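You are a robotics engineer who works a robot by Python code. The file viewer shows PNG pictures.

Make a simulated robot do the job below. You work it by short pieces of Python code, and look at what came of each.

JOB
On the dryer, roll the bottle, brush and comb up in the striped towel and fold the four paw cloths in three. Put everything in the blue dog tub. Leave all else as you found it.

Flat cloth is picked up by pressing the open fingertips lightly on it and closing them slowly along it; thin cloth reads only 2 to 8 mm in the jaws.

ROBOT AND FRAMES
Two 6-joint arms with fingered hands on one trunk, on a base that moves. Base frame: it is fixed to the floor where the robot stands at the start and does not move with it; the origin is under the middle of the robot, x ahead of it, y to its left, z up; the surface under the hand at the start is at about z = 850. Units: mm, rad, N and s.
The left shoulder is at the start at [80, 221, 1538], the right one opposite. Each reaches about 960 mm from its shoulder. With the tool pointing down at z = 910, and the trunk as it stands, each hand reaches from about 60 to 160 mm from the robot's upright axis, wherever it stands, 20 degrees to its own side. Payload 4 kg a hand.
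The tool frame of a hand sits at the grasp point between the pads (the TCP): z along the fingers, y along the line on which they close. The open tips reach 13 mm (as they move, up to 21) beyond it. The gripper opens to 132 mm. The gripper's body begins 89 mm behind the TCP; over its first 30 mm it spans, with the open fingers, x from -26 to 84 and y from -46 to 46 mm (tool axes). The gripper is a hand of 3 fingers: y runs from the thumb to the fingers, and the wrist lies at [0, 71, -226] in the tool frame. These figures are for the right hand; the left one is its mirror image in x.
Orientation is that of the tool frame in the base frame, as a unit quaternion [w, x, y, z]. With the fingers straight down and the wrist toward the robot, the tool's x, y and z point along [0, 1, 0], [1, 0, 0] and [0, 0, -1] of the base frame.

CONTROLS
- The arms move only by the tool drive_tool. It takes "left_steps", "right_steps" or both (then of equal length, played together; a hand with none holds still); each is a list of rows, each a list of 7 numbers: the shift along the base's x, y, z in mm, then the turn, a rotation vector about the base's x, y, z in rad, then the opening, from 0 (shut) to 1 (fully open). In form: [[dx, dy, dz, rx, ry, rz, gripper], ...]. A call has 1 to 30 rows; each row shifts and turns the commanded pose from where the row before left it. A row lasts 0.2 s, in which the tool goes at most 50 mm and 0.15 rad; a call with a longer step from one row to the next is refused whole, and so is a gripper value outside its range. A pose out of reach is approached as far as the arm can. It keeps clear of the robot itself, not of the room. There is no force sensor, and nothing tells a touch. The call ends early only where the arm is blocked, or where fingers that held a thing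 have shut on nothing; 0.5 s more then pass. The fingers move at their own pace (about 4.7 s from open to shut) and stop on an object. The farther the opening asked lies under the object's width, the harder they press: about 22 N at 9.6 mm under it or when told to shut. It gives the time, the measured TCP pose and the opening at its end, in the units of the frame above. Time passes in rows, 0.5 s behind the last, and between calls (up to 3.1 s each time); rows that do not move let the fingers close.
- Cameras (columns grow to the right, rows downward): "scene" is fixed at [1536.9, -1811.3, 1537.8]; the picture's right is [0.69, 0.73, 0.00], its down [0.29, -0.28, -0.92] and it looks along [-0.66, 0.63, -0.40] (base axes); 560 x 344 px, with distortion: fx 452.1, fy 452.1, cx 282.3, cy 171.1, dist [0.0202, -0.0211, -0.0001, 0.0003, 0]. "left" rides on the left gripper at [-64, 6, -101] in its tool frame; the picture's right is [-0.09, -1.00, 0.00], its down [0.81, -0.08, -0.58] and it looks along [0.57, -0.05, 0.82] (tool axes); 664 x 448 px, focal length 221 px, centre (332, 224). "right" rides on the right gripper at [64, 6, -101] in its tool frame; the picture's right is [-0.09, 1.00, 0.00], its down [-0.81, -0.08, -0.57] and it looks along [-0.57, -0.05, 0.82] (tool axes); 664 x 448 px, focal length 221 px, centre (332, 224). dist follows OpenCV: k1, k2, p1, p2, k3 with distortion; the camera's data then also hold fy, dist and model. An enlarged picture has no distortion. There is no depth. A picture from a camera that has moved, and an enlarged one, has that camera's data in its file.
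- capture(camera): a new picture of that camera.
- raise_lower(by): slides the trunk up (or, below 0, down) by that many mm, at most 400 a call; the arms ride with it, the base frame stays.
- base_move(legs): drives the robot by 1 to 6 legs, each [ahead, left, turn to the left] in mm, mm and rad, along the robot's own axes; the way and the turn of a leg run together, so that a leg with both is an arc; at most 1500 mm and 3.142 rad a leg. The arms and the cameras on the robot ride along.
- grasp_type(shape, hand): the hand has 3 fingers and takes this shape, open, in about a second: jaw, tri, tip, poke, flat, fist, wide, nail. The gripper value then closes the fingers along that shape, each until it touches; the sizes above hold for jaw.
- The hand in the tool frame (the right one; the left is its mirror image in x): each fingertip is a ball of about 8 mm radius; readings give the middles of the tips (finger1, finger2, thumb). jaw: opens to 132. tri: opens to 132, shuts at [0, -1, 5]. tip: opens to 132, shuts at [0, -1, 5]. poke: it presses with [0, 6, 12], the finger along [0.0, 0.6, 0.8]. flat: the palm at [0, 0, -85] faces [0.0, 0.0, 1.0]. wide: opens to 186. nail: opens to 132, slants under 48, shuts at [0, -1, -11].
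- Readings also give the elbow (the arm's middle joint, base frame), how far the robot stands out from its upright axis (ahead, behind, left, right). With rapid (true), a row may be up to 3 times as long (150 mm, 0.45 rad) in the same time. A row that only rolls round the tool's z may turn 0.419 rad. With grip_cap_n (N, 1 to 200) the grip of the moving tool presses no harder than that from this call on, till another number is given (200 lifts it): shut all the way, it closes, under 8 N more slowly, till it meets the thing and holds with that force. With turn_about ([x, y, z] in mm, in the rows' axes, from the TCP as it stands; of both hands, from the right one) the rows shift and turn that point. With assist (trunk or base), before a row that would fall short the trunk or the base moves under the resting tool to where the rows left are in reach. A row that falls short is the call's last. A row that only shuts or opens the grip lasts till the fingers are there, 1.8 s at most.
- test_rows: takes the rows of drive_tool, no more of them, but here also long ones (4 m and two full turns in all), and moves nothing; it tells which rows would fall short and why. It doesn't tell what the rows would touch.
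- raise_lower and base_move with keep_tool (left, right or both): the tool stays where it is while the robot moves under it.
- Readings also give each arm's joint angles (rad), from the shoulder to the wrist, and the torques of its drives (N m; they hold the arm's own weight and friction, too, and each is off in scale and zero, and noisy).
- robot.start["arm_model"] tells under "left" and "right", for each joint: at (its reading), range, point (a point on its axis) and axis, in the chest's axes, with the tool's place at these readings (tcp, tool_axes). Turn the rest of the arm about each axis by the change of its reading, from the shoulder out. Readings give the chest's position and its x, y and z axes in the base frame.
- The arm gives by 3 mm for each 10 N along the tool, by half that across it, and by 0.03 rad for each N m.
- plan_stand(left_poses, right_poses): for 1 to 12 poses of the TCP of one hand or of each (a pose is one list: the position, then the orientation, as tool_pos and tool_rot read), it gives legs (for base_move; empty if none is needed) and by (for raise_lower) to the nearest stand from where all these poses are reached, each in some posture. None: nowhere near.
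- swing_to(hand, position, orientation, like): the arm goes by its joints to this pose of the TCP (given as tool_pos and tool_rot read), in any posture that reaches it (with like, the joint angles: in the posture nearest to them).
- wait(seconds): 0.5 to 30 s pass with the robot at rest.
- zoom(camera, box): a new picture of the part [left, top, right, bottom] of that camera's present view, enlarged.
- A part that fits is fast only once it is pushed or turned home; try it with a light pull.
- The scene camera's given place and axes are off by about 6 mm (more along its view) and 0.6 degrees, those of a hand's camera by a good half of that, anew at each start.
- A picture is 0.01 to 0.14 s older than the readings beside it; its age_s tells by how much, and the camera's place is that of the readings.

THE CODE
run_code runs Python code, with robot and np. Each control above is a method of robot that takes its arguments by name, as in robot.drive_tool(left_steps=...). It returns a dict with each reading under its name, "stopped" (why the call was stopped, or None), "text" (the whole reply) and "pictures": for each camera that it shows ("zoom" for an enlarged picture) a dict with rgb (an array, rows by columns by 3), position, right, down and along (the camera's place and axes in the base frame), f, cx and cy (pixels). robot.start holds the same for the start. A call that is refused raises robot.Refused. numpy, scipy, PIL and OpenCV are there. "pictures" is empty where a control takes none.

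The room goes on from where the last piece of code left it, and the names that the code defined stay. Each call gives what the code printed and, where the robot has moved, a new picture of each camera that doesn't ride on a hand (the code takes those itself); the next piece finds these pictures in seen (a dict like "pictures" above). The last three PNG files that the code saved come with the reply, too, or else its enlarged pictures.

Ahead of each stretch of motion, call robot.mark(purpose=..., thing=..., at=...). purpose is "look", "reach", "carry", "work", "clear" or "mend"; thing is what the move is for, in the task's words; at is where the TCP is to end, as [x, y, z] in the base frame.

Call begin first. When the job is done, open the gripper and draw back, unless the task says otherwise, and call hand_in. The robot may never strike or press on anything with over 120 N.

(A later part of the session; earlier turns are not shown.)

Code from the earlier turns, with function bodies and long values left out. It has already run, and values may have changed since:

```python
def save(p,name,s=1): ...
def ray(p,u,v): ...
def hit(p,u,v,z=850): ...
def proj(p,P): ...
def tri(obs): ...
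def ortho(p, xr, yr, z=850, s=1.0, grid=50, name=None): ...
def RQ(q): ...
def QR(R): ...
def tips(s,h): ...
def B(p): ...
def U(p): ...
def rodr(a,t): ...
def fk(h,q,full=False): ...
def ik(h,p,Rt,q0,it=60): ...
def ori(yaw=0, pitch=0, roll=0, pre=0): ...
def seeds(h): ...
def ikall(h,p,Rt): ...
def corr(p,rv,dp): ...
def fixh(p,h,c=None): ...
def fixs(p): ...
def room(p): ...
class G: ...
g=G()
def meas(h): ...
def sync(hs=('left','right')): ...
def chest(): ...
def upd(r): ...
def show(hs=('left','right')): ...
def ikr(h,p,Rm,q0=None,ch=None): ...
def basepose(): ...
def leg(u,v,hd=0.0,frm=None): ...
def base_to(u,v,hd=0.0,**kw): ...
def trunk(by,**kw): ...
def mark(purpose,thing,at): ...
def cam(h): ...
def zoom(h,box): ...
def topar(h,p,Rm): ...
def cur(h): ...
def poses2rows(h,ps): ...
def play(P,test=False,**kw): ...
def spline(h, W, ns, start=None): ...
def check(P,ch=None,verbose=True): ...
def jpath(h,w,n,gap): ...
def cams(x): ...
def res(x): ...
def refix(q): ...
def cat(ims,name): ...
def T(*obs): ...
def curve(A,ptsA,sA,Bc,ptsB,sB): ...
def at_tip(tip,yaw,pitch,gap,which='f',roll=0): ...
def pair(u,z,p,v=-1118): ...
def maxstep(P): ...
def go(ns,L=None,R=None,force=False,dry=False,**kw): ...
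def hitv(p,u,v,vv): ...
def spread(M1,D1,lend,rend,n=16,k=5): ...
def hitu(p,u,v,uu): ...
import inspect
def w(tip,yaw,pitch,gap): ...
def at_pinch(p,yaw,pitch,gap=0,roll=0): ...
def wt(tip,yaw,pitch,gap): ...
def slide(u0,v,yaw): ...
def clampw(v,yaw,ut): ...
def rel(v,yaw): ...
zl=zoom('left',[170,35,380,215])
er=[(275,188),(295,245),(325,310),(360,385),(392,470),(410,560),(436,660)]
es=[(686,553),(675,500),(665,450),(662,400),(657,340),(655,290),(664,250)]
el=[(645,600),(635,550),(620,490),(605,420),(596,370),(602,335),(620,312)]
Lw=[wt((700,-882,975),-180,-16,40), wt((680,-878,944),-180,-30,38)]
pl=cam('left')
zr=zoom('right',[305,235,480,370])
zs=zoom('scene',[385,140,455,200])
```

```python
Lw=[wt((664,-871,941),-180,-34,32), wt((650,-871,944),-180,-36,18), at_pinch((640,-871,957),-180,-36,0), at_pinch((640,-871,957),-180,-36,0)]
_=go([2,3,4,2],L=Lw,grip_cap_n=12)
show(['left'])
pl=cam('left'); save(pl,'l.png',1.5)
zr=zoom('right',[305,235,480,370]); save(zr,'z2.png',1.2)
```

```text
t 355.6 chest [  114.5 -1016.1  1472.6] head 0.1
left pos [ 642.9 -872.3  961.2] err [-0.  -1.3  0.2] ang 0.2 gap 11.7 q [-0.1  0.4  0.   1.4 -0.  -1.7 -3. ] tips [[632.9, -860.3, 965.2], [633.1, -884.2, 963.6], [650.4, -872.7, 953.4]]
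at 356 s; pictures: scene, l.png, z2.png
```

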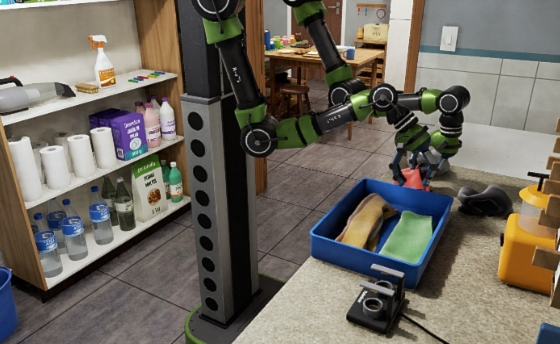

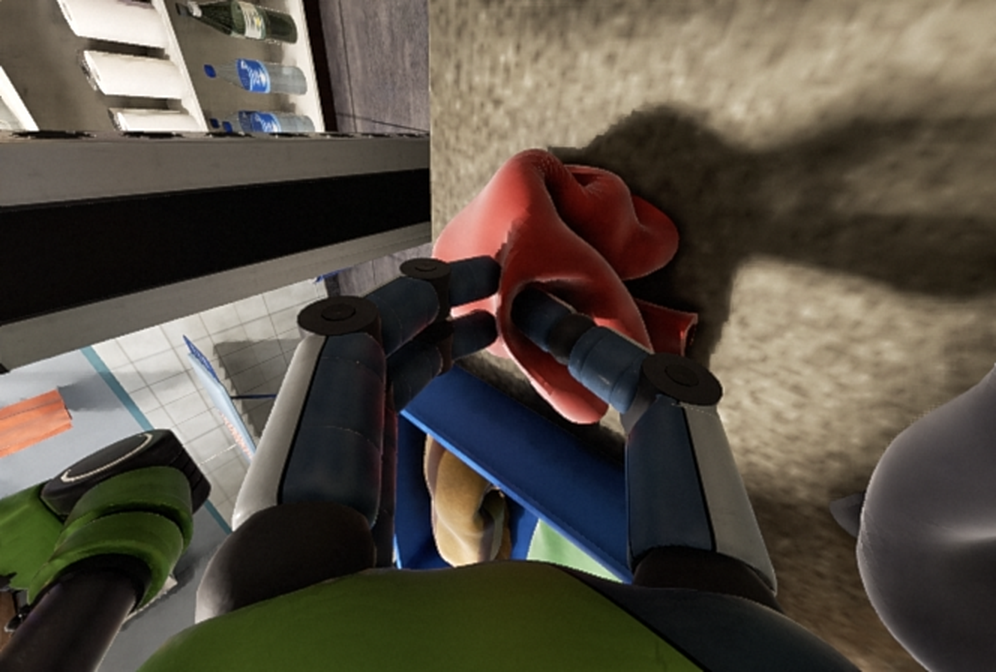

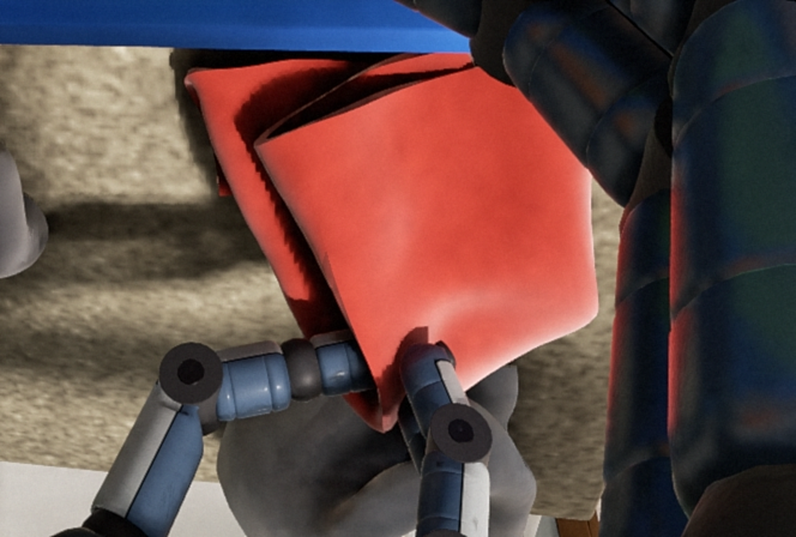

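```python
mark('carry','red paw cloth to the dryer',(740,-300,1305))
Lw=[[645,-872,1020,-180,-28,0,0],[690,-885,1160,-178,5,0,0],[790,-915,1305,-174,42,0,0]]
Rw=[[690,-1080,1030,180,4,12,46],[730,-1105,1060,178,-8,45,60],[770,-1110,1085,176,-18,72,70]]
_=go([4,6,7],L=Lw,R=Rw,dry=True)
```

```text
left rows 17 step 33.9 rot 0.123 dq 0.10 qend [-0.31, 0.47, 0.0, 2.11, -0.4, -1.2, -2.86]  []
right rows 17 step 10.7 rot 0.114 dq 0.13 qend [0.17, 0.61, 0.0, 0.99, 1.22, -1.36, -3.0] BAD [(14, 4, np.float64(0.05)), (15, 7, np.float64(0.08)), (16, 8, np.float64(0.09))]
at 356 s; pictures: none, as the robot has not moved
```

```python
for end in ([770,-1110,1085,168,-18,72,70],[770,-1110,1085,172,-8,72,70],[770,-1080,1085,172,-18,66,70],[800,-1110,1085,170,-18,72,70]):
    Rw=[[690,-1080,1030,180,4,12,46],[730,-1100,1060,176,end[4]/2,45,60],end]
    print(end); _=go([4,6,7],R=Rw,dry=True)
```

```text
[770, -1110, 1085, 168, -18, 72, 70]
right rows 17 step 10.1 rot 0.116 dq 0.13 qend [0.16, 0.61, 0.0, 1.02, 1.12, -1.37, -2.94]  []
[770, -1110, 1085, 172, -8, 72, 70]
right rows 17 step 10.1 rot 0.111 dq 0.12 qend [0.17, 0.47, 0.0, 1.23, 1.14, -1.23, -2.92]  []
[770, -1080, 1085, 172, -18, 66, 70]
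right rows 17 step 10.2 rot 0.117 dq 0.13 qend [0.1, 0.59, 0.0, 1.11, 1.04, -1.34, -2.93]  []
[800, -1110, 1085, 170, -18, 72, 70]
right rows 17 step 14.3 rot 0.116 dq 0.14 qend [0.15, 0.74, 0.0, 0.8, 1.16, -1.32, -3.0] BAD [(15, 4, np.float64(0.04)), (16, 6, np.float64(0.06))]
at 356 s; pictures: none, as the robot has not moved
```

```python
Lw=[[645,-872,1020,-180,-28,0,0],[680,-885,1160,-178,5,0,0],[750,-915,1305,-174,40,0,0]]
Rw=[[690,-1080,1030,180,4,12,46],[715,-1105,1060,177,-4,45,60],[735,-1115,1085,174,-10,72,70]]
_=go([4,6,7],L=Lw,R=Rw)
show()
pl=cam('left'); pr=cam('right')
save(pl,'l.png',1.2); save(pr,'r.png',1.5)
zs=zoom('scene',[380,20,520,190]); save(zs,'z.png',2)
```

```text
t 360.4 chest [  114.8 -1017.   1472.6] head 0.1
left pos [ 749.8 -916.9 1305.5] err [-0.2 -1.9  0.5] ang 0.3 gap 10.6 q [-0.3  0.4  0.   2.2 -0.4 -1.3 -2.9] tips [[742.6, -905.9, 1296.1], [746.9, -929.7, 1298.6], [759.1, -916.2, 1310.8]]
right pos [  734.5 -1116.3  1085.3] err [-0.5 -1.3  0.3] ang 0.2 gap 69.3 q [ 0.2  0.4  0.   1.4  1.2 -1.3 -2.9] tips [[690.6, -1121.0, 1079.5], [693.9, -1113.2, 1101.5], [776.6, -1106.7, 1077.4]]
at 361 s; pictures: scene, l.png, r.png, z.png
```

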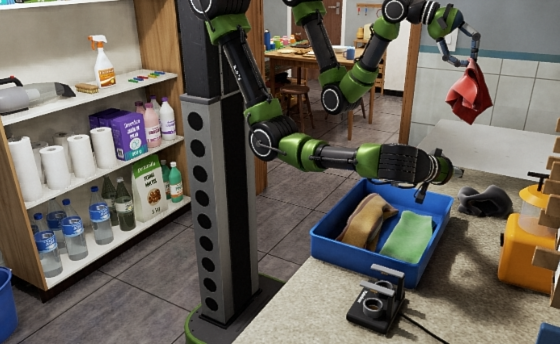

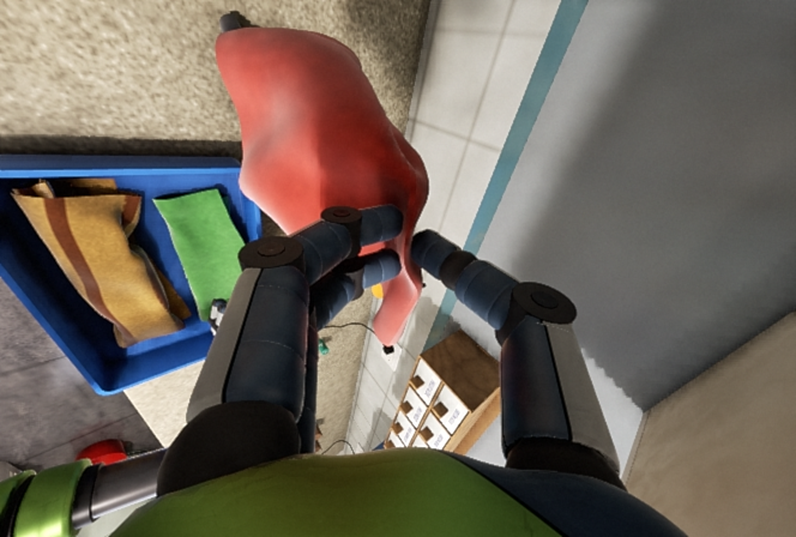

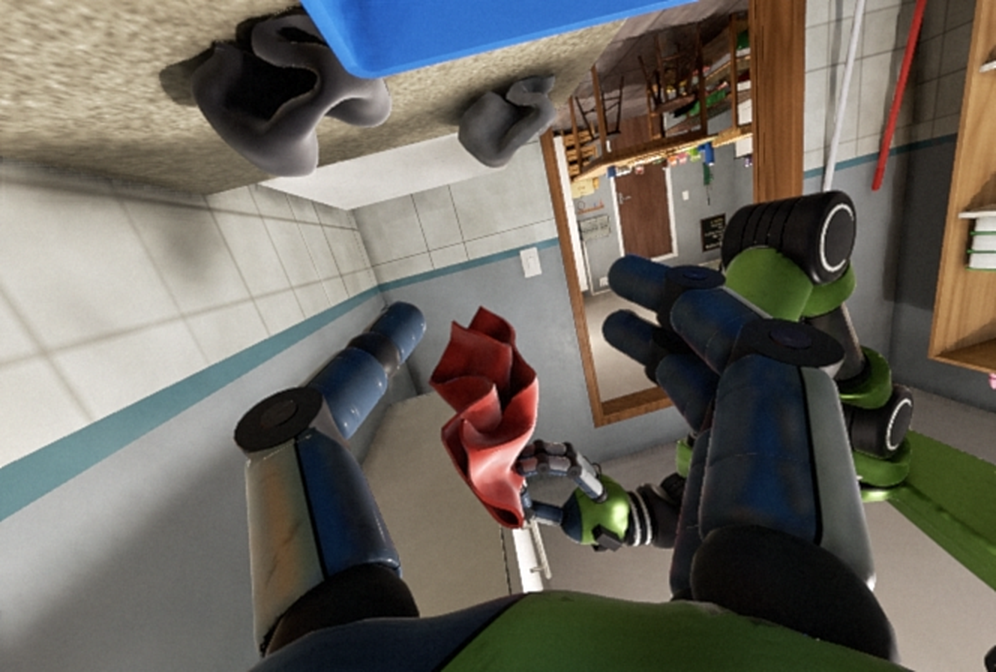

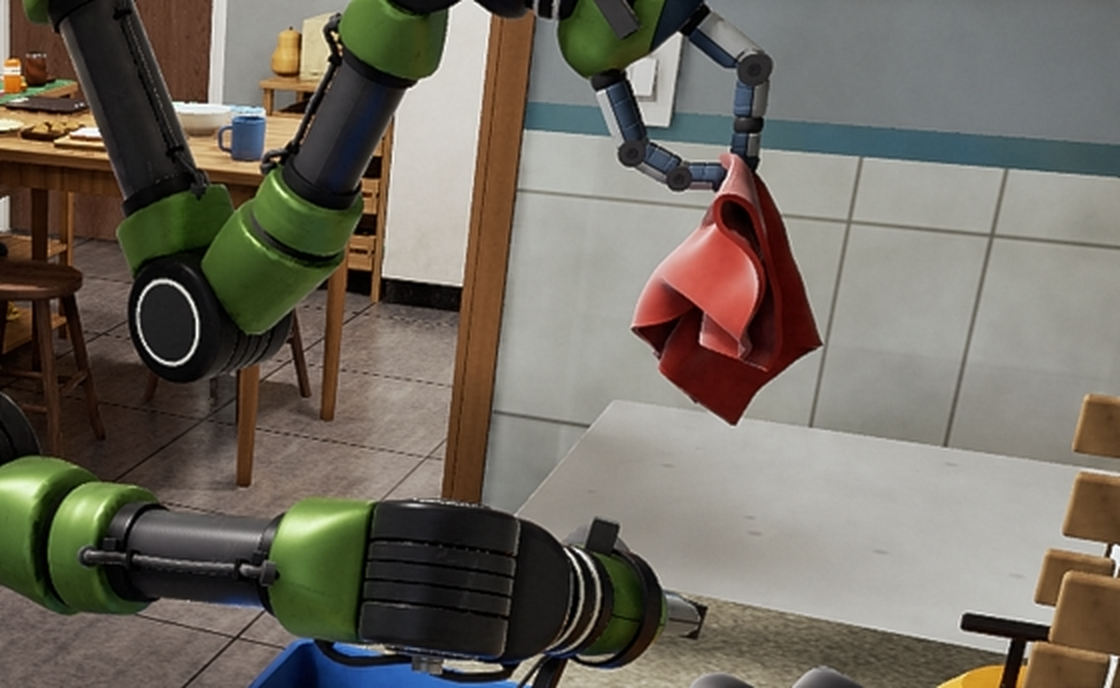

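```python
base_to(50,-400,0.0)
show()
pl=cam('left'); pr=cam('right')
save(pr,'r.png',1.5)
zs=zoom('scene',[420,20,520,150]); save(zs,'z.png',2)
```

```text
t 364.7 chest [  56.8 -400.2 1472.6] head -0.6
left pos [ 693.1 -307.6 1305.3] err [0. 0. 0.] ang 0.0 gap 10.6 q [-0.3  0.4  0.   2.2 -0.4 -1.3 -2.9] tips [[686.1, -296.6, 1295.8], [690.1, -320.3, 1298.5], [702.5, -307.0, 1310.7]]
right pos [ 675.2 -507.2 1085. ] err [0. 0. 0.] ang 0.0 gap 69.3 q [ 0.2  0.4  0.   1.4  1.2 -1.3 -2.9] tips [[631.2, -511.4, 1079.2], [634.6, -503.6, 1101.2], [717.4, -498.2, 1077.1]]
at 365 s; pictures: scene, r.png, z.png
```

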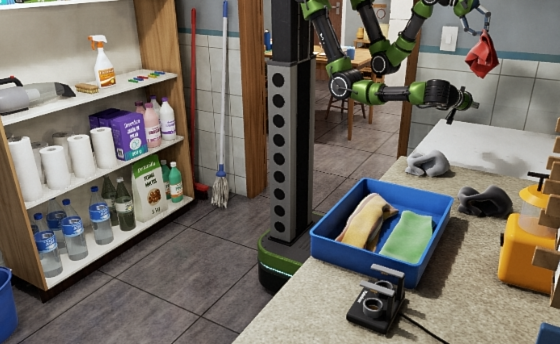

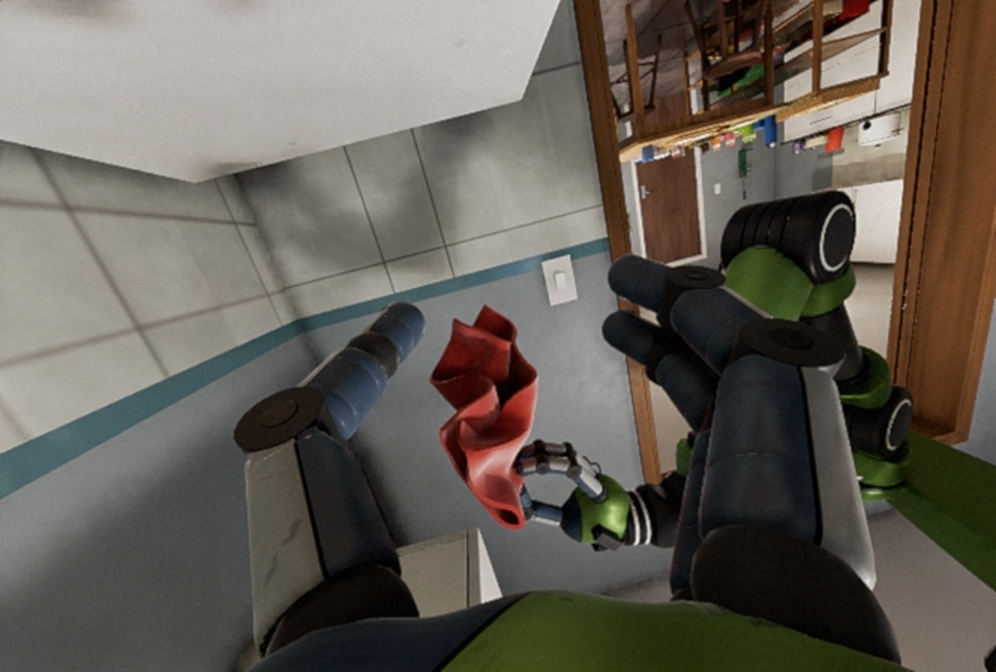

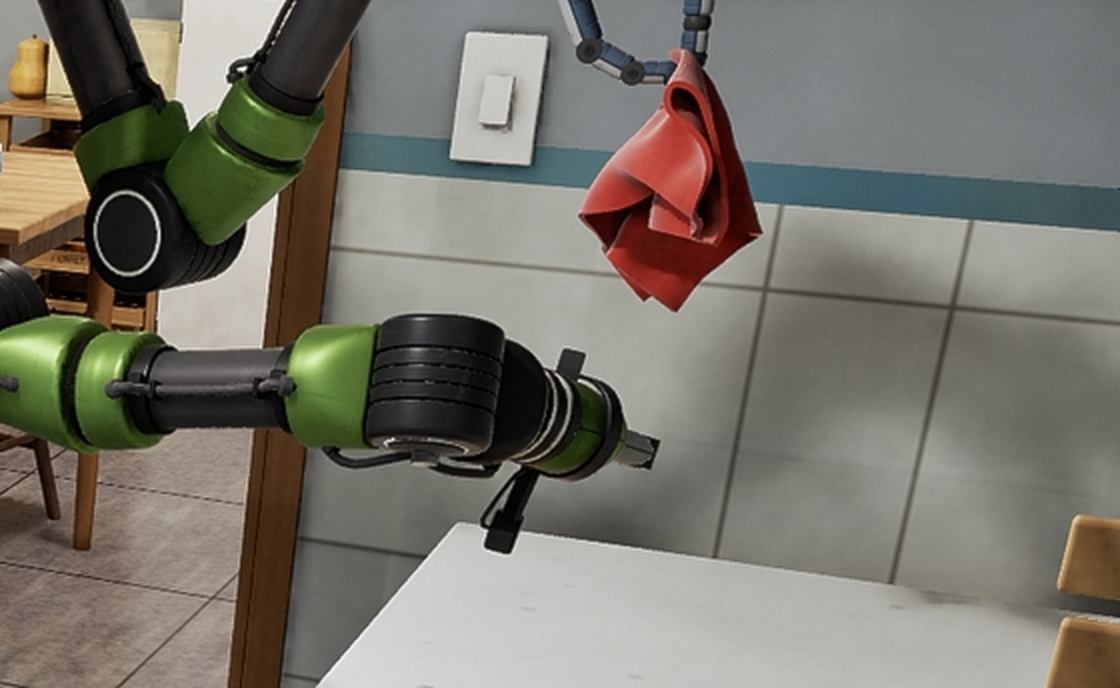

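```python
zr=zoom('right',[265,195,385,325]); save(zr,'z2.png',2)
zs=zoom('scene',[455,35,510,85]); save(zs,'z.png',2)
zl=zoom('left',[150,0,400,300]); save(zl,'z1.png',1.5)
```

```text
at 367 s; pictures: z2.png, z.png, z1.png
```

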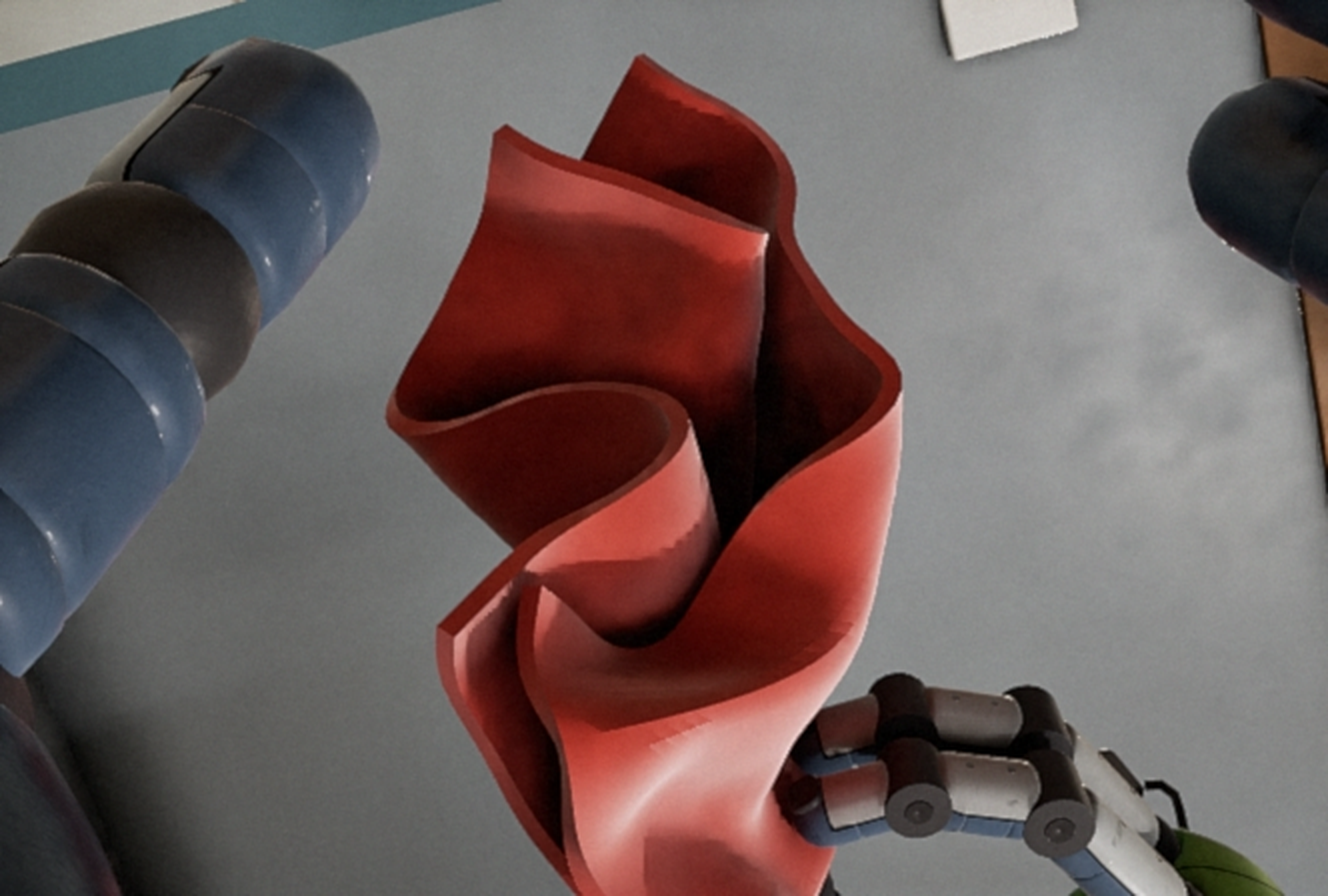

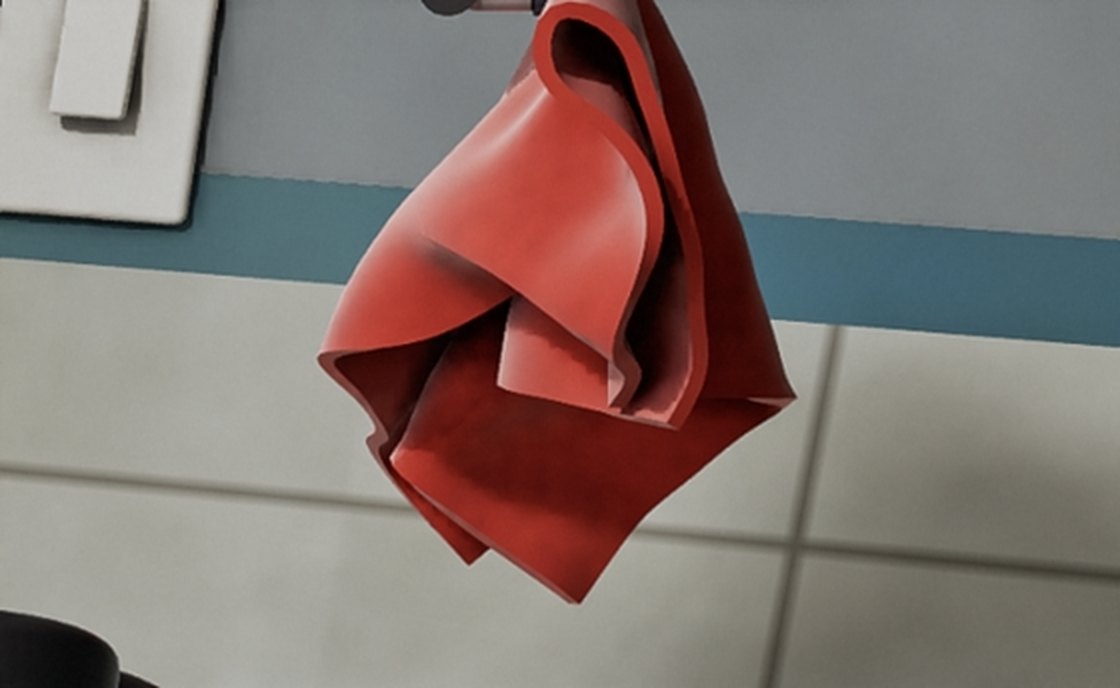

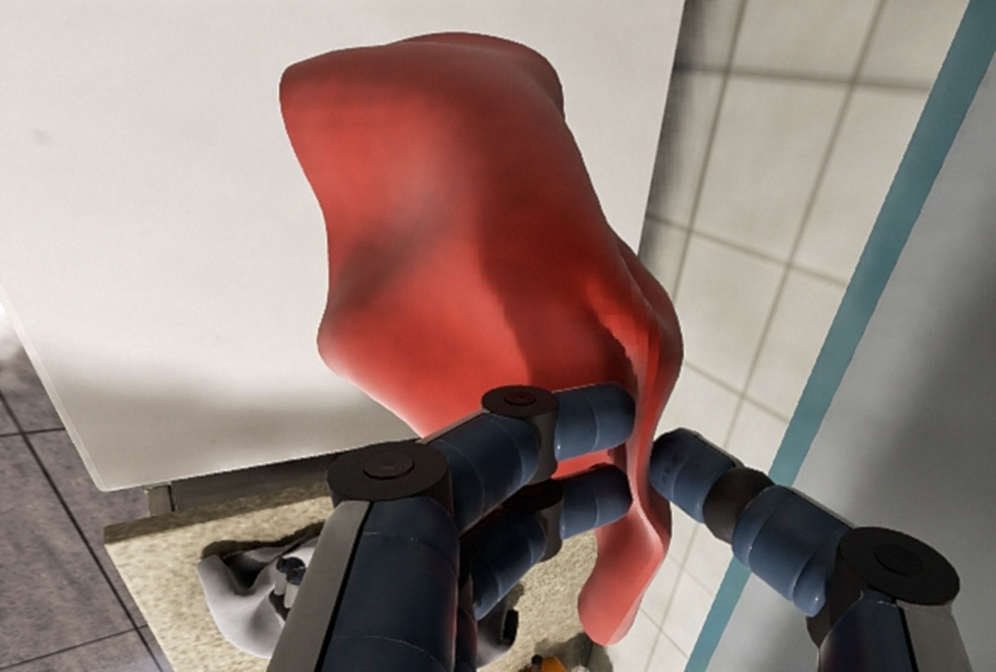

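```python
for nm,a_,b_ in [('A',(502,128),(577,602)),('B',(640,57),(470,563)),('C',(444,630),(678,428)),('D',(538,588),(615,408)),('A-far bend',(390,412),(795,399)),('A-near bend',(765,236),(392,458)),('nearbend',(898,380),(320,357))]:
    print(nm,np.round(T((zr,*a_,2),(zs,*b_,2)),1))
_=curve(zr,[(490,180),(478,240),(450,300),(420,350)],2,zs,[(582,602),(610,560),(640,520),(700,470),(795,400)],2)
_=curve(zr,[(560,155),(640,185),(700,208)],2,zs,[(572,602),(490,550),(440,510),(392,458)],2)
```

```text
A [ 721.  -281.2 1126.5    0.2]
B [ 686.3 -242.4 1126.2    0.2]
C [ 748.4 -373.9 1194.8    0.5]
D [ 731.2 -364.5 1196.8    0.5]
A-far bend [ 767.  -278.9 1187.4    0.3]
A-near bend [ 668.5 -294.3 1164.2    0.5]
nearbend [ 649.3 -320.8 1195.3    0.5]
(490, 180) []
(478, 240) []
(450, 300) [[744.1, -282.2, 1163.0]]
(420, 350) [[755.4, -277.8, 1174.6]]
(560, 155) [[709.1, -289.9, 1134.2]]
(640, 185) [[693.4, -295.2, 1144.4]]
(700, 208) [[681.7, -296.6, 1152.9]]
at 367 s; pictures: none, as the robot has not moved
```

```python
P=go([1],R=[cur('right')],dry=True); print(P['right'][0], P.keys())
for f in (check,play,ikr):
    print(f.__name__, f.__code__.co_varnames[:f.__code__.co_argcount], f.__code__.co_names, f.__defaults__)
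print(g.cmd['right'], g.grip)
print([ (j['range']) for j in robot.start['arm_model']['right']['joints']] if 'joints' in robot.start['arm_model']['right'] else robot.start['arm_model']['right'].keys())
```

```text
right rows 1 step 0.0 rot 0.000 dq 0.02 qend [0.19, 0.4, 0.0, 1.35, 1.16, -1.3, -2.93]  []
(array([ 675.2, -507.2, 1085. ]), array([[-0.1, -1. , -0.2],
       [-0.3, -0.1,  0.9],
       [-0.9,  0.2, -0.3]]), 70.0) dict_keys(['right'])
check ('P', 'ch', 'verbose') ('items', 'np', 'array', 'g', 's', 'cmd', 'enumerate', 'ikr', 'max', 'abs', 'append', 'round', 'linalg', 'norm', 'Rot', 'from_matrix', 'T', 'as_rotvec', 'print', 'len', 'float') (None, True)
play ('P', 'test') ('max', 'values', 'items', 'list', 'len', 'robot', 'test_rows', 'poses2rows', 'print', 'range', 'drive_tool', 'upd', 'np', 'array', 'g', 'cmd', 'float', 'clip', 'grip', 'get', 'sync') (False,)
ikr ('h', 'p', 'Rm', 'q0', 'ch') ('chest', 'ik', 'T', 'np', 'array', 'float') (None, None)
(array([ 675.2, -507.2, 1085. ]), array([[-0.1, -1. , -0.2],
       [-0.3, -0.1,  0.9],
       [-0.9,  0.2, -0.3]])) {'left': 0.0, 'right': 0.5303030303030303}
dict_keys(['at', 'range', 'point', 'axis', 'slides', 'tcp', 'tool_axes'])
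at 367 s; pictures: none, as the robot has not moved
```

```python
from scipy.spatial.transform import Rotation as Rot, RotationSpline
from scipy.interpolate import PchipInterpolator
print(np.round(robot.start['arm_model']['right']['range'],2).tolist())
def frame(zv,yv):
    zv=np.array(zv,float); zv/=np.linalg.norm(zv)
    yv=np.array(yv,float); yv-=zv*(yv@zv); yv/=np.linalg.norm(yv)
    return np.column_stack([np.cross(yv,zv),yv,zv])
def asG(wp):
    if len(wp)==3: return (np.array(wp[0],float),np.array(wp[1]),float(wp[2]))
    return (np.array(wp[:3],float),ori(*wp[3:6]),float(wp[6]))
def pathG(ns,L=None,R=None,start=None):
    ns=list(ns)
    for it in range(40):
        P={}; bad=set()
        t=np.r_[0,np.cumsum(ns)]
        for h,W in (('left',L),('right',R)):
            if W is None: continue
            s0=(g.cmd[h][0],g.cmd[h][1],g.grip[h]*132) if start is None else start[h]
            K=[s0]
            for wp in W: K.append(K[-1] if wp is None else asG(wp))
            while len(K)<len(t): K.append(K[-1])
            tt=np.arange(0,t[-1]+1)
            def ip(Y):
                Y=np.array(Y,float); f=PchipInterpolator(t,Y,axis=0); return f(tt)
            pos=ip([k[0] for k in K]); gp=ip([k[2] for k in K])
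            rs=Rot.from_matrix([k[1] for k in K])
            from scipy.spatial.transform import Slerp
            Rm=Slerp(t,rs)(tt)
            for i in range(1,len(tt)):
                if np.linalg.norm(pos[i]-pos[i-1])>46 or (Rm[i]*Rm[i-1].inv()).magnitude()>0.14:
                    bad.add(int(np.searchsorted(t,i)-1))
            M=Rm.as_matrix()
            P[h]=[(pos[i],M[i],float(gp[i])) for i in range(1,len(tt))]
        if not bad: break
        for b_ in bad: ns[b_]+=1
    return P
def dirv(hd,el):
    hd,el=np.radians([hd,el]); return np.array([np.cos(hd)*np.cos(el),np.sin(hd)*np.cos(el),np.sin(el)])
Pn=np.array([717.6,-286,1152])
for hd in (12,35,60):
  for el in (35,50):
    zv=dirv(hd,el); Rm=frame(zv,dirv(hd+90,0))
    P=pathG([8,4],R=[(Pn-75*zv,Rm,36),(Pn-5*zv,Rm,36)])
    print(hd,el,end=' '); check(P)
```

```text
[[-1.87, 1.87], [-1.15, 2.16], [0.0, 0.0], [0.03, 2.57], [-2.86, 2.86], [-2.01, 2.01], [-3.0, 3.0]]
12 35 right rows 17 step 25.6 rot 0.136 dq 1.94 qend [-0.77, 0.53, 0.0, 0.7, 1.07, 1.53, -2.32] BAD [(4, 12, np.float64(0.13)), (5, 79, np.float64(0.86)), (6, 95, np.float64(1.44)), (7, 105, np.float64(1.43))]
12 50 right rows 18 step 24.4 rot 0.136 dq 2.04 qend [-0.73, 0.58, 0.0, 0.56, 0.92, 1.69, -2.08] BAD [(3, 14, np.float64(0.16)), (4, 42, np.float64(0.46)), (5, 92, np.float64(1.01)), (6, 108, np.float64(1.42)), (7, 35, np.float64(1.45)), (8, 36, np.float64(1.46)), (9, 68, np.float64(1.46)), (10, 130, np.float64(1.44))]
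35 35 right rows 15 step 22.8 rot 0.132 dq 2.03 qend [-0.64, 0.34, 0.0, 1.02, 0.86, 1.04, -2.12] BAD [(3, 5, np.float64(0.06)), (4, 24, np.float64(0.27)), (5, 66, np.float64(0.72)), (6, 119, np.float64(1.31)), (7, 50, np.float64(1.33)), (8, 41, np.float64(1.33)), (9, 81, np.float64(1.3))]
35 50 right rows 16 step 22.8 rot 0.135 dq 0.44 qend [-0.41, 0.19, 0.0, 1.34, 2.86, -0.07, -3.0] BAD [(2, 6, np.float64(0.06)), (3, 20, np.float64(0.22)), (4, 44, np.float64(0.49)), (5, 81, np.float64(0.89)), (6, 115, np.float64(1.26)), (7, 49, np.float64(1.3)), (8, 28, np.float64(1.35)), (9, 68, np.float64(1.41))]
60 35 right rows 13 step 22.5 rot 0.129 dq 0.40 qend [-0.46, 0.32, 0.0, 1.02, 2.86, -0.39, -3.0] BAD [(2, 2, np.float64(0.03)), (3, 13, np.float64(0.14)), (4, 30, np.float64(0.33)), (5, 57, np.float64(0.62)), (6, 88, np.float64(0.97)), (7, 79, np.float64(1.14)), (8, 22, np.float64(1.16)), (9, 19, np.float64(1.17))]
60 50 right rows 14 step 23.2 rot 0.138 dq 0.36 qend [-0.54, 0.4, 0.0, 0.82, 2.86, -0.58, -3.0] BAD [(2, 9, np.float64(0.1)), (3, 23, np.float64(0.26)), (4, 44, np.float64(0.48)), (5, 70, np.float64(0.77)), (6, 95, np.float64(1.04)), (7, 64, np.float64(1.12)), (8, 15, np.float64(1.15)), (9, 55, np.float64(1.21))]
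at 367 s; pictures: none, as the robot has not moved
```

```python
def rotz(a): return Rot.from_euler('z',a,degrees=True).as_matrix()
piv=np.array([696.5,-307.3,1302])
for up in (0,90):
 for hd in (70,90,105):
  for el in (25,45):
   for tw in (-12,):
    phi=hd-12
    Pq=piv+rotz(phi)@(Pn-piv)+[0,0,up]
    zv=dirv(hd,el); Rm=frame(zv,dirv(hd+90,0))@rotz(tw)
    P=pathG([8,4],R=[(Pq-75*zv,Rm,36),(Pq-5*zv,Rm,36)])
    print(up,hd,el,tw,np.round(Pq),end=' '); check(P)
```

```text
0 70 25 -12 [ 690. -278. 1152.] right rows 12 step 24.3 rot 0.123 dq 0.36 qend [-0.35, 0.37, 0.0, 0.89, 2.86, -0.69, -3.0] BAD [(2, 5, np.float64(0.06)), (3, 17, np.float64(0.19)), (4, 35, np.float64(0.39)), (5, 62, np.float64(0.68)), (6, 92, np.float64(1.01)), (7, 115, np.float64(1.28)), (8, 108, np.float64(1.3)), (9, 101, np.float64(1.31))]
0 70 45 -12 [ 690. -278. 1152.] right rows 14 step 22.0 rot 0.129 dq 0.52 qend [-0.5, 0.43, 0.0, 0.73, 2.86, -0.76, -3.0] BAD [(2, 11, np.float64(0.13)), (3, 25, np.float64(0.28)), (4, 44, np.float64(0.48)), (5, 68, np.float64(0.74)), (6, 91, np.float64(1.0)), (7, 105, np.float64(1.21)), (8, 53, np.float64(1.25)), (9, 16, np.float64(1.29))]
0 90 25 -12 [ 680. -282. 1152.] right rows 12 step 22.0 rot 0.106 dq 0.24 qend [-0.25, 0.48, 0.0, 0.79, 2.52, -0.93, -3.0] BAD [(2, 9, np.float64(0.09)), (3, 18, np.float64(0.2)), (4, 29, np.float64(0.32)), (5, 44, np.float64(0.48)), (6, 60, np.float64(0.66)), (7, 77, np.float64(0.85)), (8, 79, np.float64(0.87)), (9, 80, np.float64(0.88))]
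0 90 45 -12 [ 680. -282. 1152.] right rows 13 step 23.3 rot 0.130 dq 0.51 qend [-0.37, 0.58, 0.0, 0.47, 2.86, -1.18, -3.0] BAD [(1, 4, np.float64(0.05)), (2, 14, np.float64(0.15)), (3, 27, np.float64(0.3)), (4, 43, np.float64(0.47)), (5, 62, np.float64(0.68)), (6, 80, np.float64(0.86)), (7, 97, np.float64(0.87)), (8, 101, np.float64(1.01))]
0 105 25 -12 [ 674. -287. 1152.] right rows 12 step 22.4 rot 0.104 dq 0.48 qend [-0.22, 0.71, 0.0, 0.4, 2.35, -1.23, -3.0] BAD [(1, 4, np.float64(0.05)), (2, 12, np.float64(0.13)), (3, 21, np.float64(0.23)), (4, 32, np.float64(0.35)), (5, 45, np.float64(0.49)), (6, 69, np.float64(0.76)), (7, 75, np.float64(0.71)), (8, 72, np.float64(0.72))]
0 105 45 -12 [ 674. -287. 1152.] right rows 13 step 23.2 rot 0.127 dq 0.29 qend [-0.32, 0.74, 0.0, 0.18, 2.73, -1.42, -3.0] BAD [(1, 5, np.float64(0.06)), (2, 15, np.float64(0.16)), (3, 26, np.float64(0.29)), (4, 41, np.float64(0.45)), (5, 59, np.float64(0.63)), (6, 90, np.float64(0.63)), (7, 87, np.float64(0.67)), (8, 102, np.float64(0.69))]
90 70 25 -12 [ 690. -278. 1242.] right rows 12 step 31.7 rot 0.123 dq 0.49 qend [-0.33, 0.3, 0.0, 1.25, 2.86, -0.48, -3.0] BAD [(4, 4, np.float64(0.04)), (5, 23, np.float64(0.25)), (6, 57, np.float64(0.62)), (7, 100, np.float64(1.09)), (8, 105, np.float64(1.15)), (9, 110, np.float64(1.2)), (10, 114, np.float64(1.25)), (11, 110, np.float64(1.27))]
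90 70 45 -12 [ 690. -278. 1242.] right rows 14 step 23.8 rot 0.129 dq 0.32 qend [-0.49, 0.34, 0.0, 1.14, 2.86, -0.5, -3.0] BAD [(2, 2, np.float64(0.03)), (3, 12, np.float64(0.13)), (4, 26, np.float64(0.28)), (5, 46, np.float64(0.51)), (6, 71, np.float64(0.78)), (7, 95, np.float64(1.04)), (8, 66, np.float64(1.13)), (9, 20, np.float64(1.18))]
90 90 25 -12 [ 680. -282. 1242.] right rows 12 step 30.0 rot 0.106 dq 0.22 qend [-0.27, 0.35, 0.0, 1.31, 2.26, -0.63, -3.0] BAD [(4, 5, np.float64(0.05)), (5, 15, np.float64(0.16)), (6, 28, np.float64(0.31)), (7, 45, np.float64(0.5)), (8, 45, np.float64(0.5)), (9, 46, np.float64(0.5)), (10, 47, np.float64(0.52)), (11, 49, np.float64(0.53))]
90 90 45 -12 [ 680. -282. 1242.] right rows 13 step 25.7 rot 0.130 dq 0.28 qend [-0.36, 0.51, 0.0, 0.82, 2.86, -0.95, -3.0] BAD [(2, 4, np.float64(0.04)), (3, 12, np.float64(0.13)), (4, 23, np.float64(0.25)), (5, 37, np.float64(0.41)), (6, 53, np.float64(0.58)), (7, 69, np.float64(0.76)), (8, 82, np.float64(0.9)), (9, 83, np.float64(0.91))]
90 105 25 -12 [ 674. -287. 1242.] right rows 12 step 30.3 rot 0.104 dq 0.16 qend [-0.23, 0.47, 0.0, 1.13, 2.14, -0.91, -3.0] BAD [(4, 8, np.float64(0.08)), (5, 15, np.float64(0.17)), (6, 24, np.float64(0.27)), (7, 35, np.float64(0.38)), (8, 34, np.float64(0.37)), (9, 33, np.float64(0.36)), (10, 32, np.float64(0.35)), (11, 31, np.float64(0.34))]
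90 105 45 -12 [ 674. -287. 1242.] right rows 13 step 25.7 rot 0.127 dq 0.43 qend [-0.32, 0.56, 0.0, 0.77, 2.64, -1.07, -3.0] BAD [(2, 4, np.float64(0.04)), (3, 11, np.float64(0.12)), (4, 19, np.float64(0.21)), (5, 29, np.float64(0.32)), (6, 40, np.float64(0.44)), (7, 52, np.float64(0.57)), (8, 66, np.float64(0.72)), (9, 64, np.float64(0.71))]
at 367 s; pictures: none, as the robot has not moved
```

```python
def tool_hit(px,py,x):
    c=np.array([64,6,-101.]); r=np.array([-0.09,1,0]); d=np.array([-0.81,-0.08,-0.57]); a=np.array([-0.57,-0.05,0.82])
    v=a+r*(px/1.5-332)/221+d*(py/1.5-224)/221
    return np.round(c+v*(x-c[0])/v[0])
print('gap69 f',tool_hit(690,277,21),tool_hit(790,342,23),'t',tool_hit(278,418,11))
print('gap11 f',tool_hit(607,277,21),tool_hit(707,328,23),'t',tool_hit(349,388,11))
print('gap42 f',tool_hit(656,275,21),tool_hit(748,335,23),'t',tool_hit(305,405,11))
print('B edge',np.round(T((zr,790,175,2),(zs,372,440,2))))
e1=np.array([0.6,0,0.8]); e2=np.array([-0.78,-0.25,0.55]); A_=np.array([721,-281.2,1126.5])
Pn=A_+20*e1+19*e2
zv=dirv(10,52); nl=-np.cross(e1,e2); nl/=np.linalg.norm(nl)
Rm=frame(zv,nl); print(np.round(Rm,2),np.round(Pn))
W=[[650,-400,1060,165,25,35,50], (Pn-5*zv+np.array([-40,-20,-85]),frame(dirv(5,0),[-0.1,1,-0.35]),34), (Pn-70*zv,Rm,30),(Pn-5*zv,Rm,30)]
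P=pathG([4,5,4,4],R=W); check(P)
```

```text
gap69 f [ 21.  55. -18.] [ 23.  57. -51.] t [ 11. -49. -50.]
gap11 f [ 21.  34. -14.] [ 23.  45. -45.] t [ 11. -35. -42.]
gap42 f [ 21.  47. -15.] [ 23.  51. -48.] t [ 11. -44. -47.]
B edge [ 657. -259. 1162.    0.]
[[ 0.8 -0.3  0.6]
 [ 0.2  1.   0.1]
 [-0.6  0.1  0.8]] [ 718. -286. 1153.]
right rows 28 step 20.7 rot 0.129 dq 0.29 qend [-0.73, 0.62, 0.0, 0.49, -2.19, -1.7, 1.19] BAD [(21, 20, np.float64(0.01)), (22, 37, np.float64(0.03)), (23, 54, np.float64(0.04)), (24, 50, np.float64(0.04)), (25, 48, np.float64(0.03)), (26, 45, np.float64(0.03)), (27, 43, np.float64(0.03))]
at 367 s; pictures: none, as the robot has not moved
```

```python
sh=np.array([-10,-110,50.])
cl=cur('left'); Lend=list(np.array(cl[:3])+sh)+list(cl[3:6])+[0]
Pq=Pn+sh
W=[[650,-490,1075,160,30,35,50], (Pq-5*zv+np.array([-45,-20,-105]),frame(dirv(5,0),[-0.1,1,-0.35]),34), (Pq-65*zv,Rm,30),(Pq-5*zv,Rm,30)]
mid=list(np.array(cl[:3])+sh*0.55)+list(cl[3:6])+[0]
P=pathG([4,5,4,4],L=[mid,Lend,None,None],R=W); check(P)
P=pathG([4,5,4],L=[mid,Lend,None],R=W[:3]); check(P); play(P,test=True)
```

```text
left rows 27 step 10.6 rot 0.000 dq 0.02 qend [-0.6, 0.61, 0.0, 2.09, -0.66, -1.4, -2.81]  []
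right rows 27 step 17.8 rot 0.133 dq 0.33 qend [-0.58, 0.38, 0.0, 0.98, -2.21, -1.45, 1.09]  []
left rows 23 step 10.6 rot 0.000 dq 0.02 qend [-0.6, 0.61, 0.0, 2.09, -0.66, -1.4, -2.81]  []
right rows 23 step 12.3 rot 0.133 dq 0.33 qend [-0.61, 0.32, 0.0, 0.91, -2.21, -1.55, 1.17]  []
every row is in reach
left fingertips at the last pose, as now bent (base frame): [[767.0, -190.0, 1346.0], [777.0, -211.0, 1349.0], [785.0, -195.0, 1360.0]]
right fingertips at the last pose, as now bent (base frame): [[746.0, -145.0, 1152.0], [731.0, -157.0, 1166.0], [784.0, -224.0, 1152.0]]
at 367 s; pictures: scene
```

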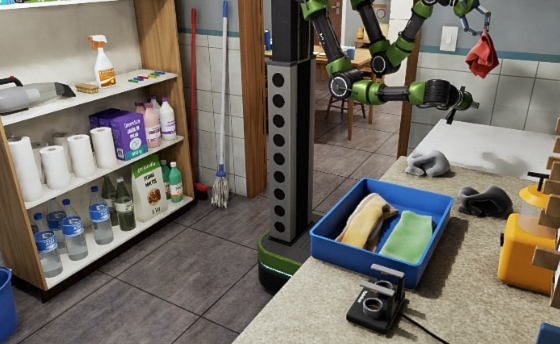

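```python
mark('reach','red paw cloth, lowest corner',tuple(Pq-5*zv))
play(P)
show()
pr=cam('right'); save(pr,'r.png',1.5)
zs=zoom('scene',[440,25,520,115]); save(zs,'z.png',2)
```

```text
t 373.3 chest [  56.4 -400.6 1472.6] head -0.6
left pos [ 683.6 -418.3 1355.5] err [ 0.4 -0.7  0.2] ang 0.1 gap 10.6 q [-0.6  0.6  0.   2.1 -0.7 -1.4 -2.8] tips [[676.5, -407.3, 1346.0], [680.5, -431.1, 1348.6], [692.9, -417.8, 1360.9]]
right pos [ 668.6 -403.7 1151.5] err [-0.1 -0.8 -0.2] ang 0.2 gap 31.2 q [-0.6  0.3  0.   0.9 -2.2 -1.5  1.2] tips [[674.9, -377.3, 1149.3], [656.3, -383.8, 1164.7], [678.0, -427.1, 1152.6]]
at 374 s; pictures: scene, r.png, z.png
```

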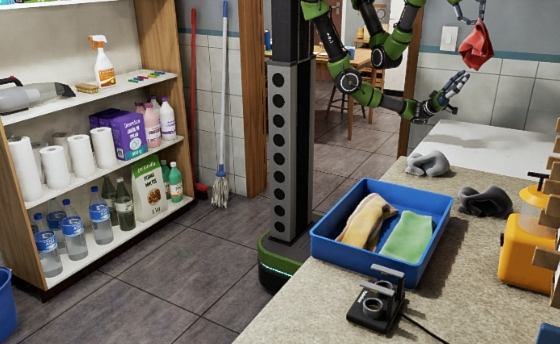

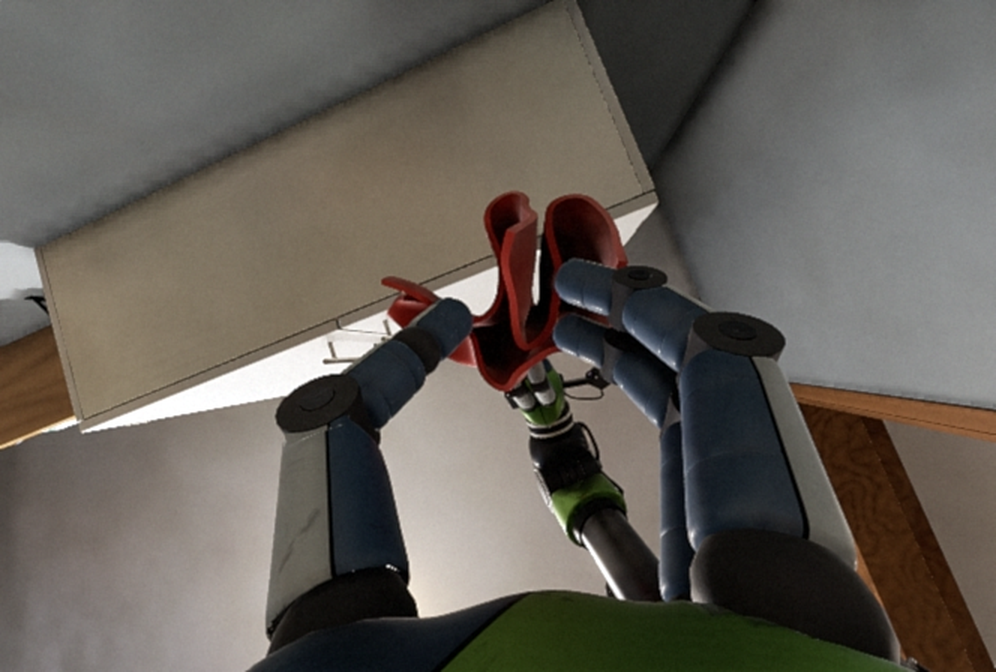

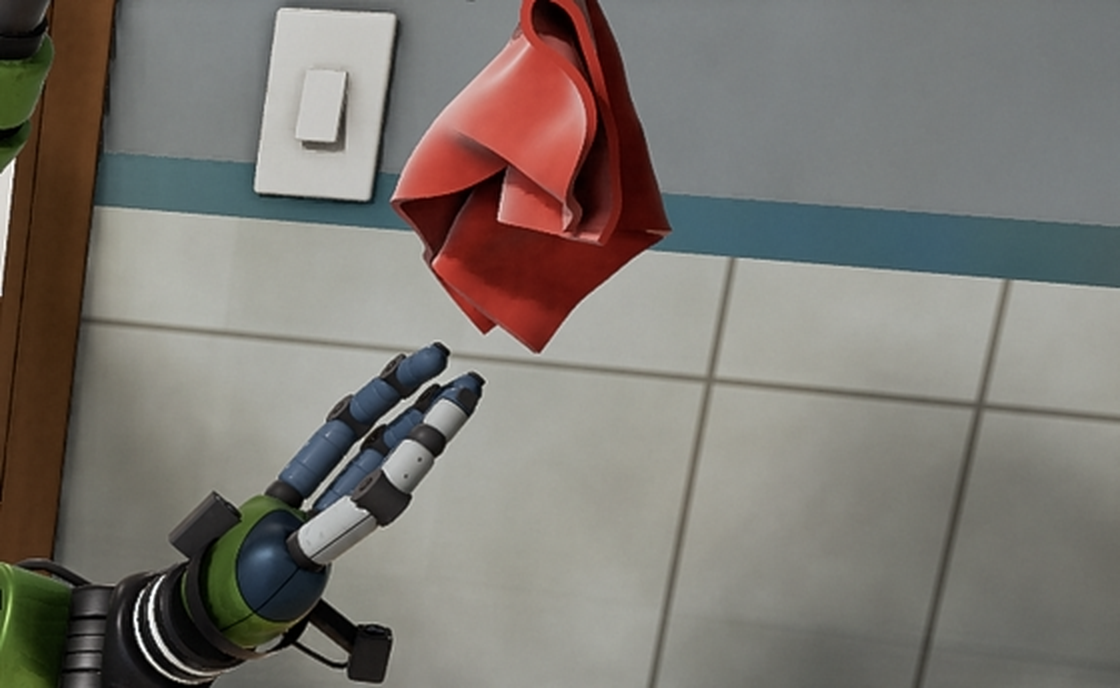

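```python
zr=zoom('right',[280,115,430,265]); save(zr,'z2.png',1.6)
zs=zoom('scene',[455,40,500,85]); save(zs,'z.png',1.6)
print(np.round(proj(zr,A_+sh)*1.6), np.round(proj(zs,A_+sh)*1.6), np.round(proj(zr,np.array([686.3,-242.4,1126.2])+sh)*1.6))
```

```text
[462. 185.] [459. 378.] [823. 311.]
at 374 s; pictures: z2.png, z.png
```

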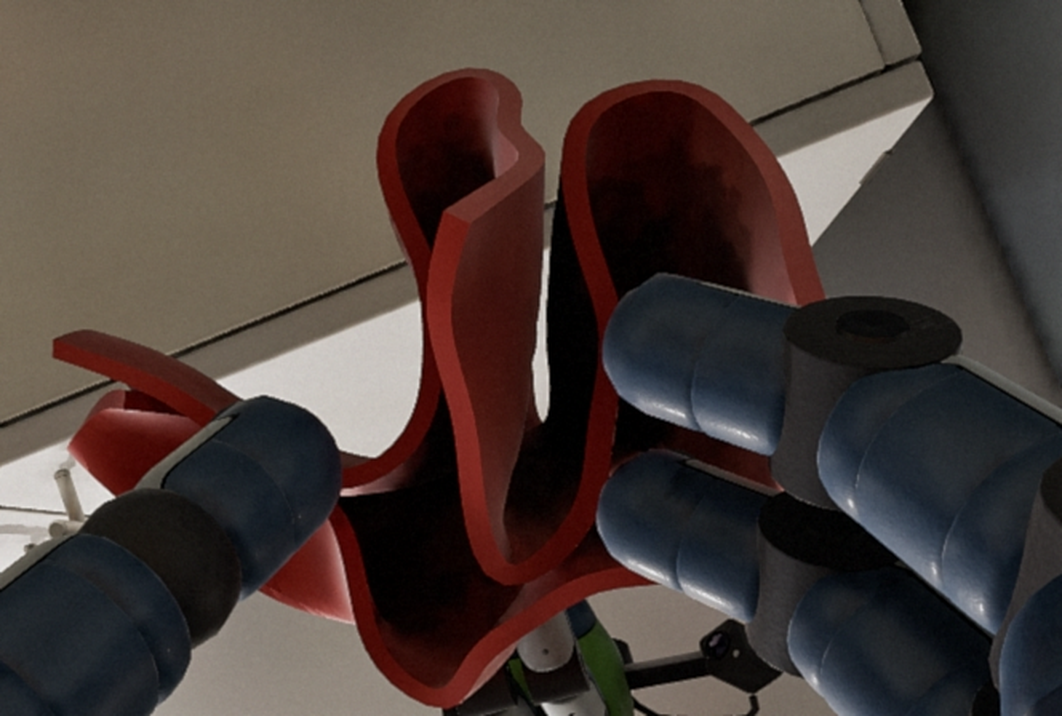

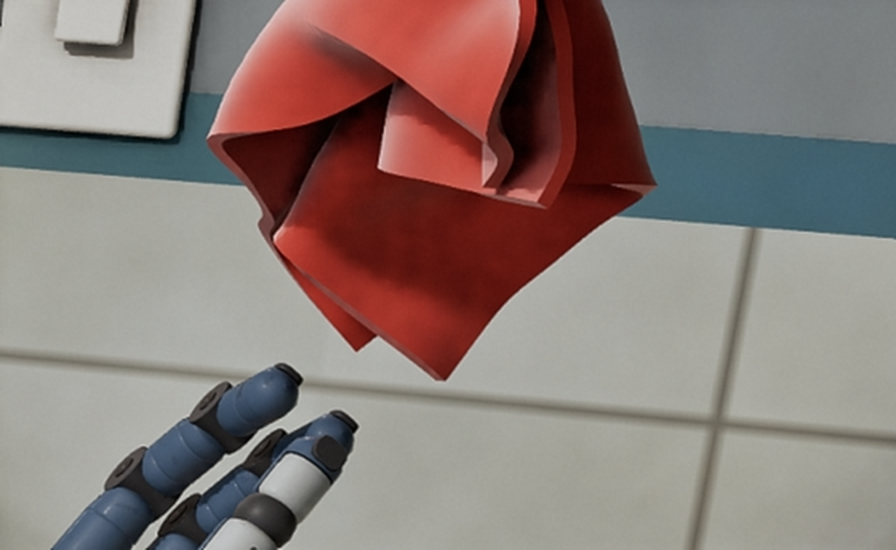

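```python
An=T((zr,452,214,1.6),(zs,441,379,1.6)); print(np.round(An,1), np.round(T((zr,512,577,1.6),(zs,275,237,1.6)),1))
Aq=A_+sh*1.0+(An[:3]-(A_+sh))*0.6
Pq=Aq+19*e1+17*e2+2*nl*0
print(np.round(Pq,1))
P=pathG([5,5,2],R=[(Pq-5*zv-2*nl,Rm,28),(Pq-5*zv,Rm,0),(Pq-5*zv,Rm,0)]); check(P)
play(P,grip_cap_n=12)
show(['right'])
pr=cam('right'); save(pr,'r.png',1.5)
zs=zoom('scene',[450,25,510,95]); save(zs,'z.png',1.6)
```

```text
[ 707.  -393.9 1176.3    0.5] [ 656.2 -405.4 1216.     0.9]
[ 706.7 -397.1 1200.9]
right rows 12 step 16.9 rot 0.000 dq 0.03 qend [-0.58, 0.37, 0.0, 0.97, -2.22, -1.46, 1.1]  []
t 378.0 chest [  56.6 -400.5 1472.6] head -0.6
right pos [ 704.1 -398.3 1196.8] err [ 0.4 -0.7 -0.2] ang 0.2 gap 3.3 q [-0.6  0.4  0.   1.  -2.2 -1.5  1.1] tips [[713.4, -388.3, 1193.0], [695.9, -393.5, 1207.8], [707.0, -404.0, 1197.8]]
at 379 s; pictures: scene, r.png, z.png
```

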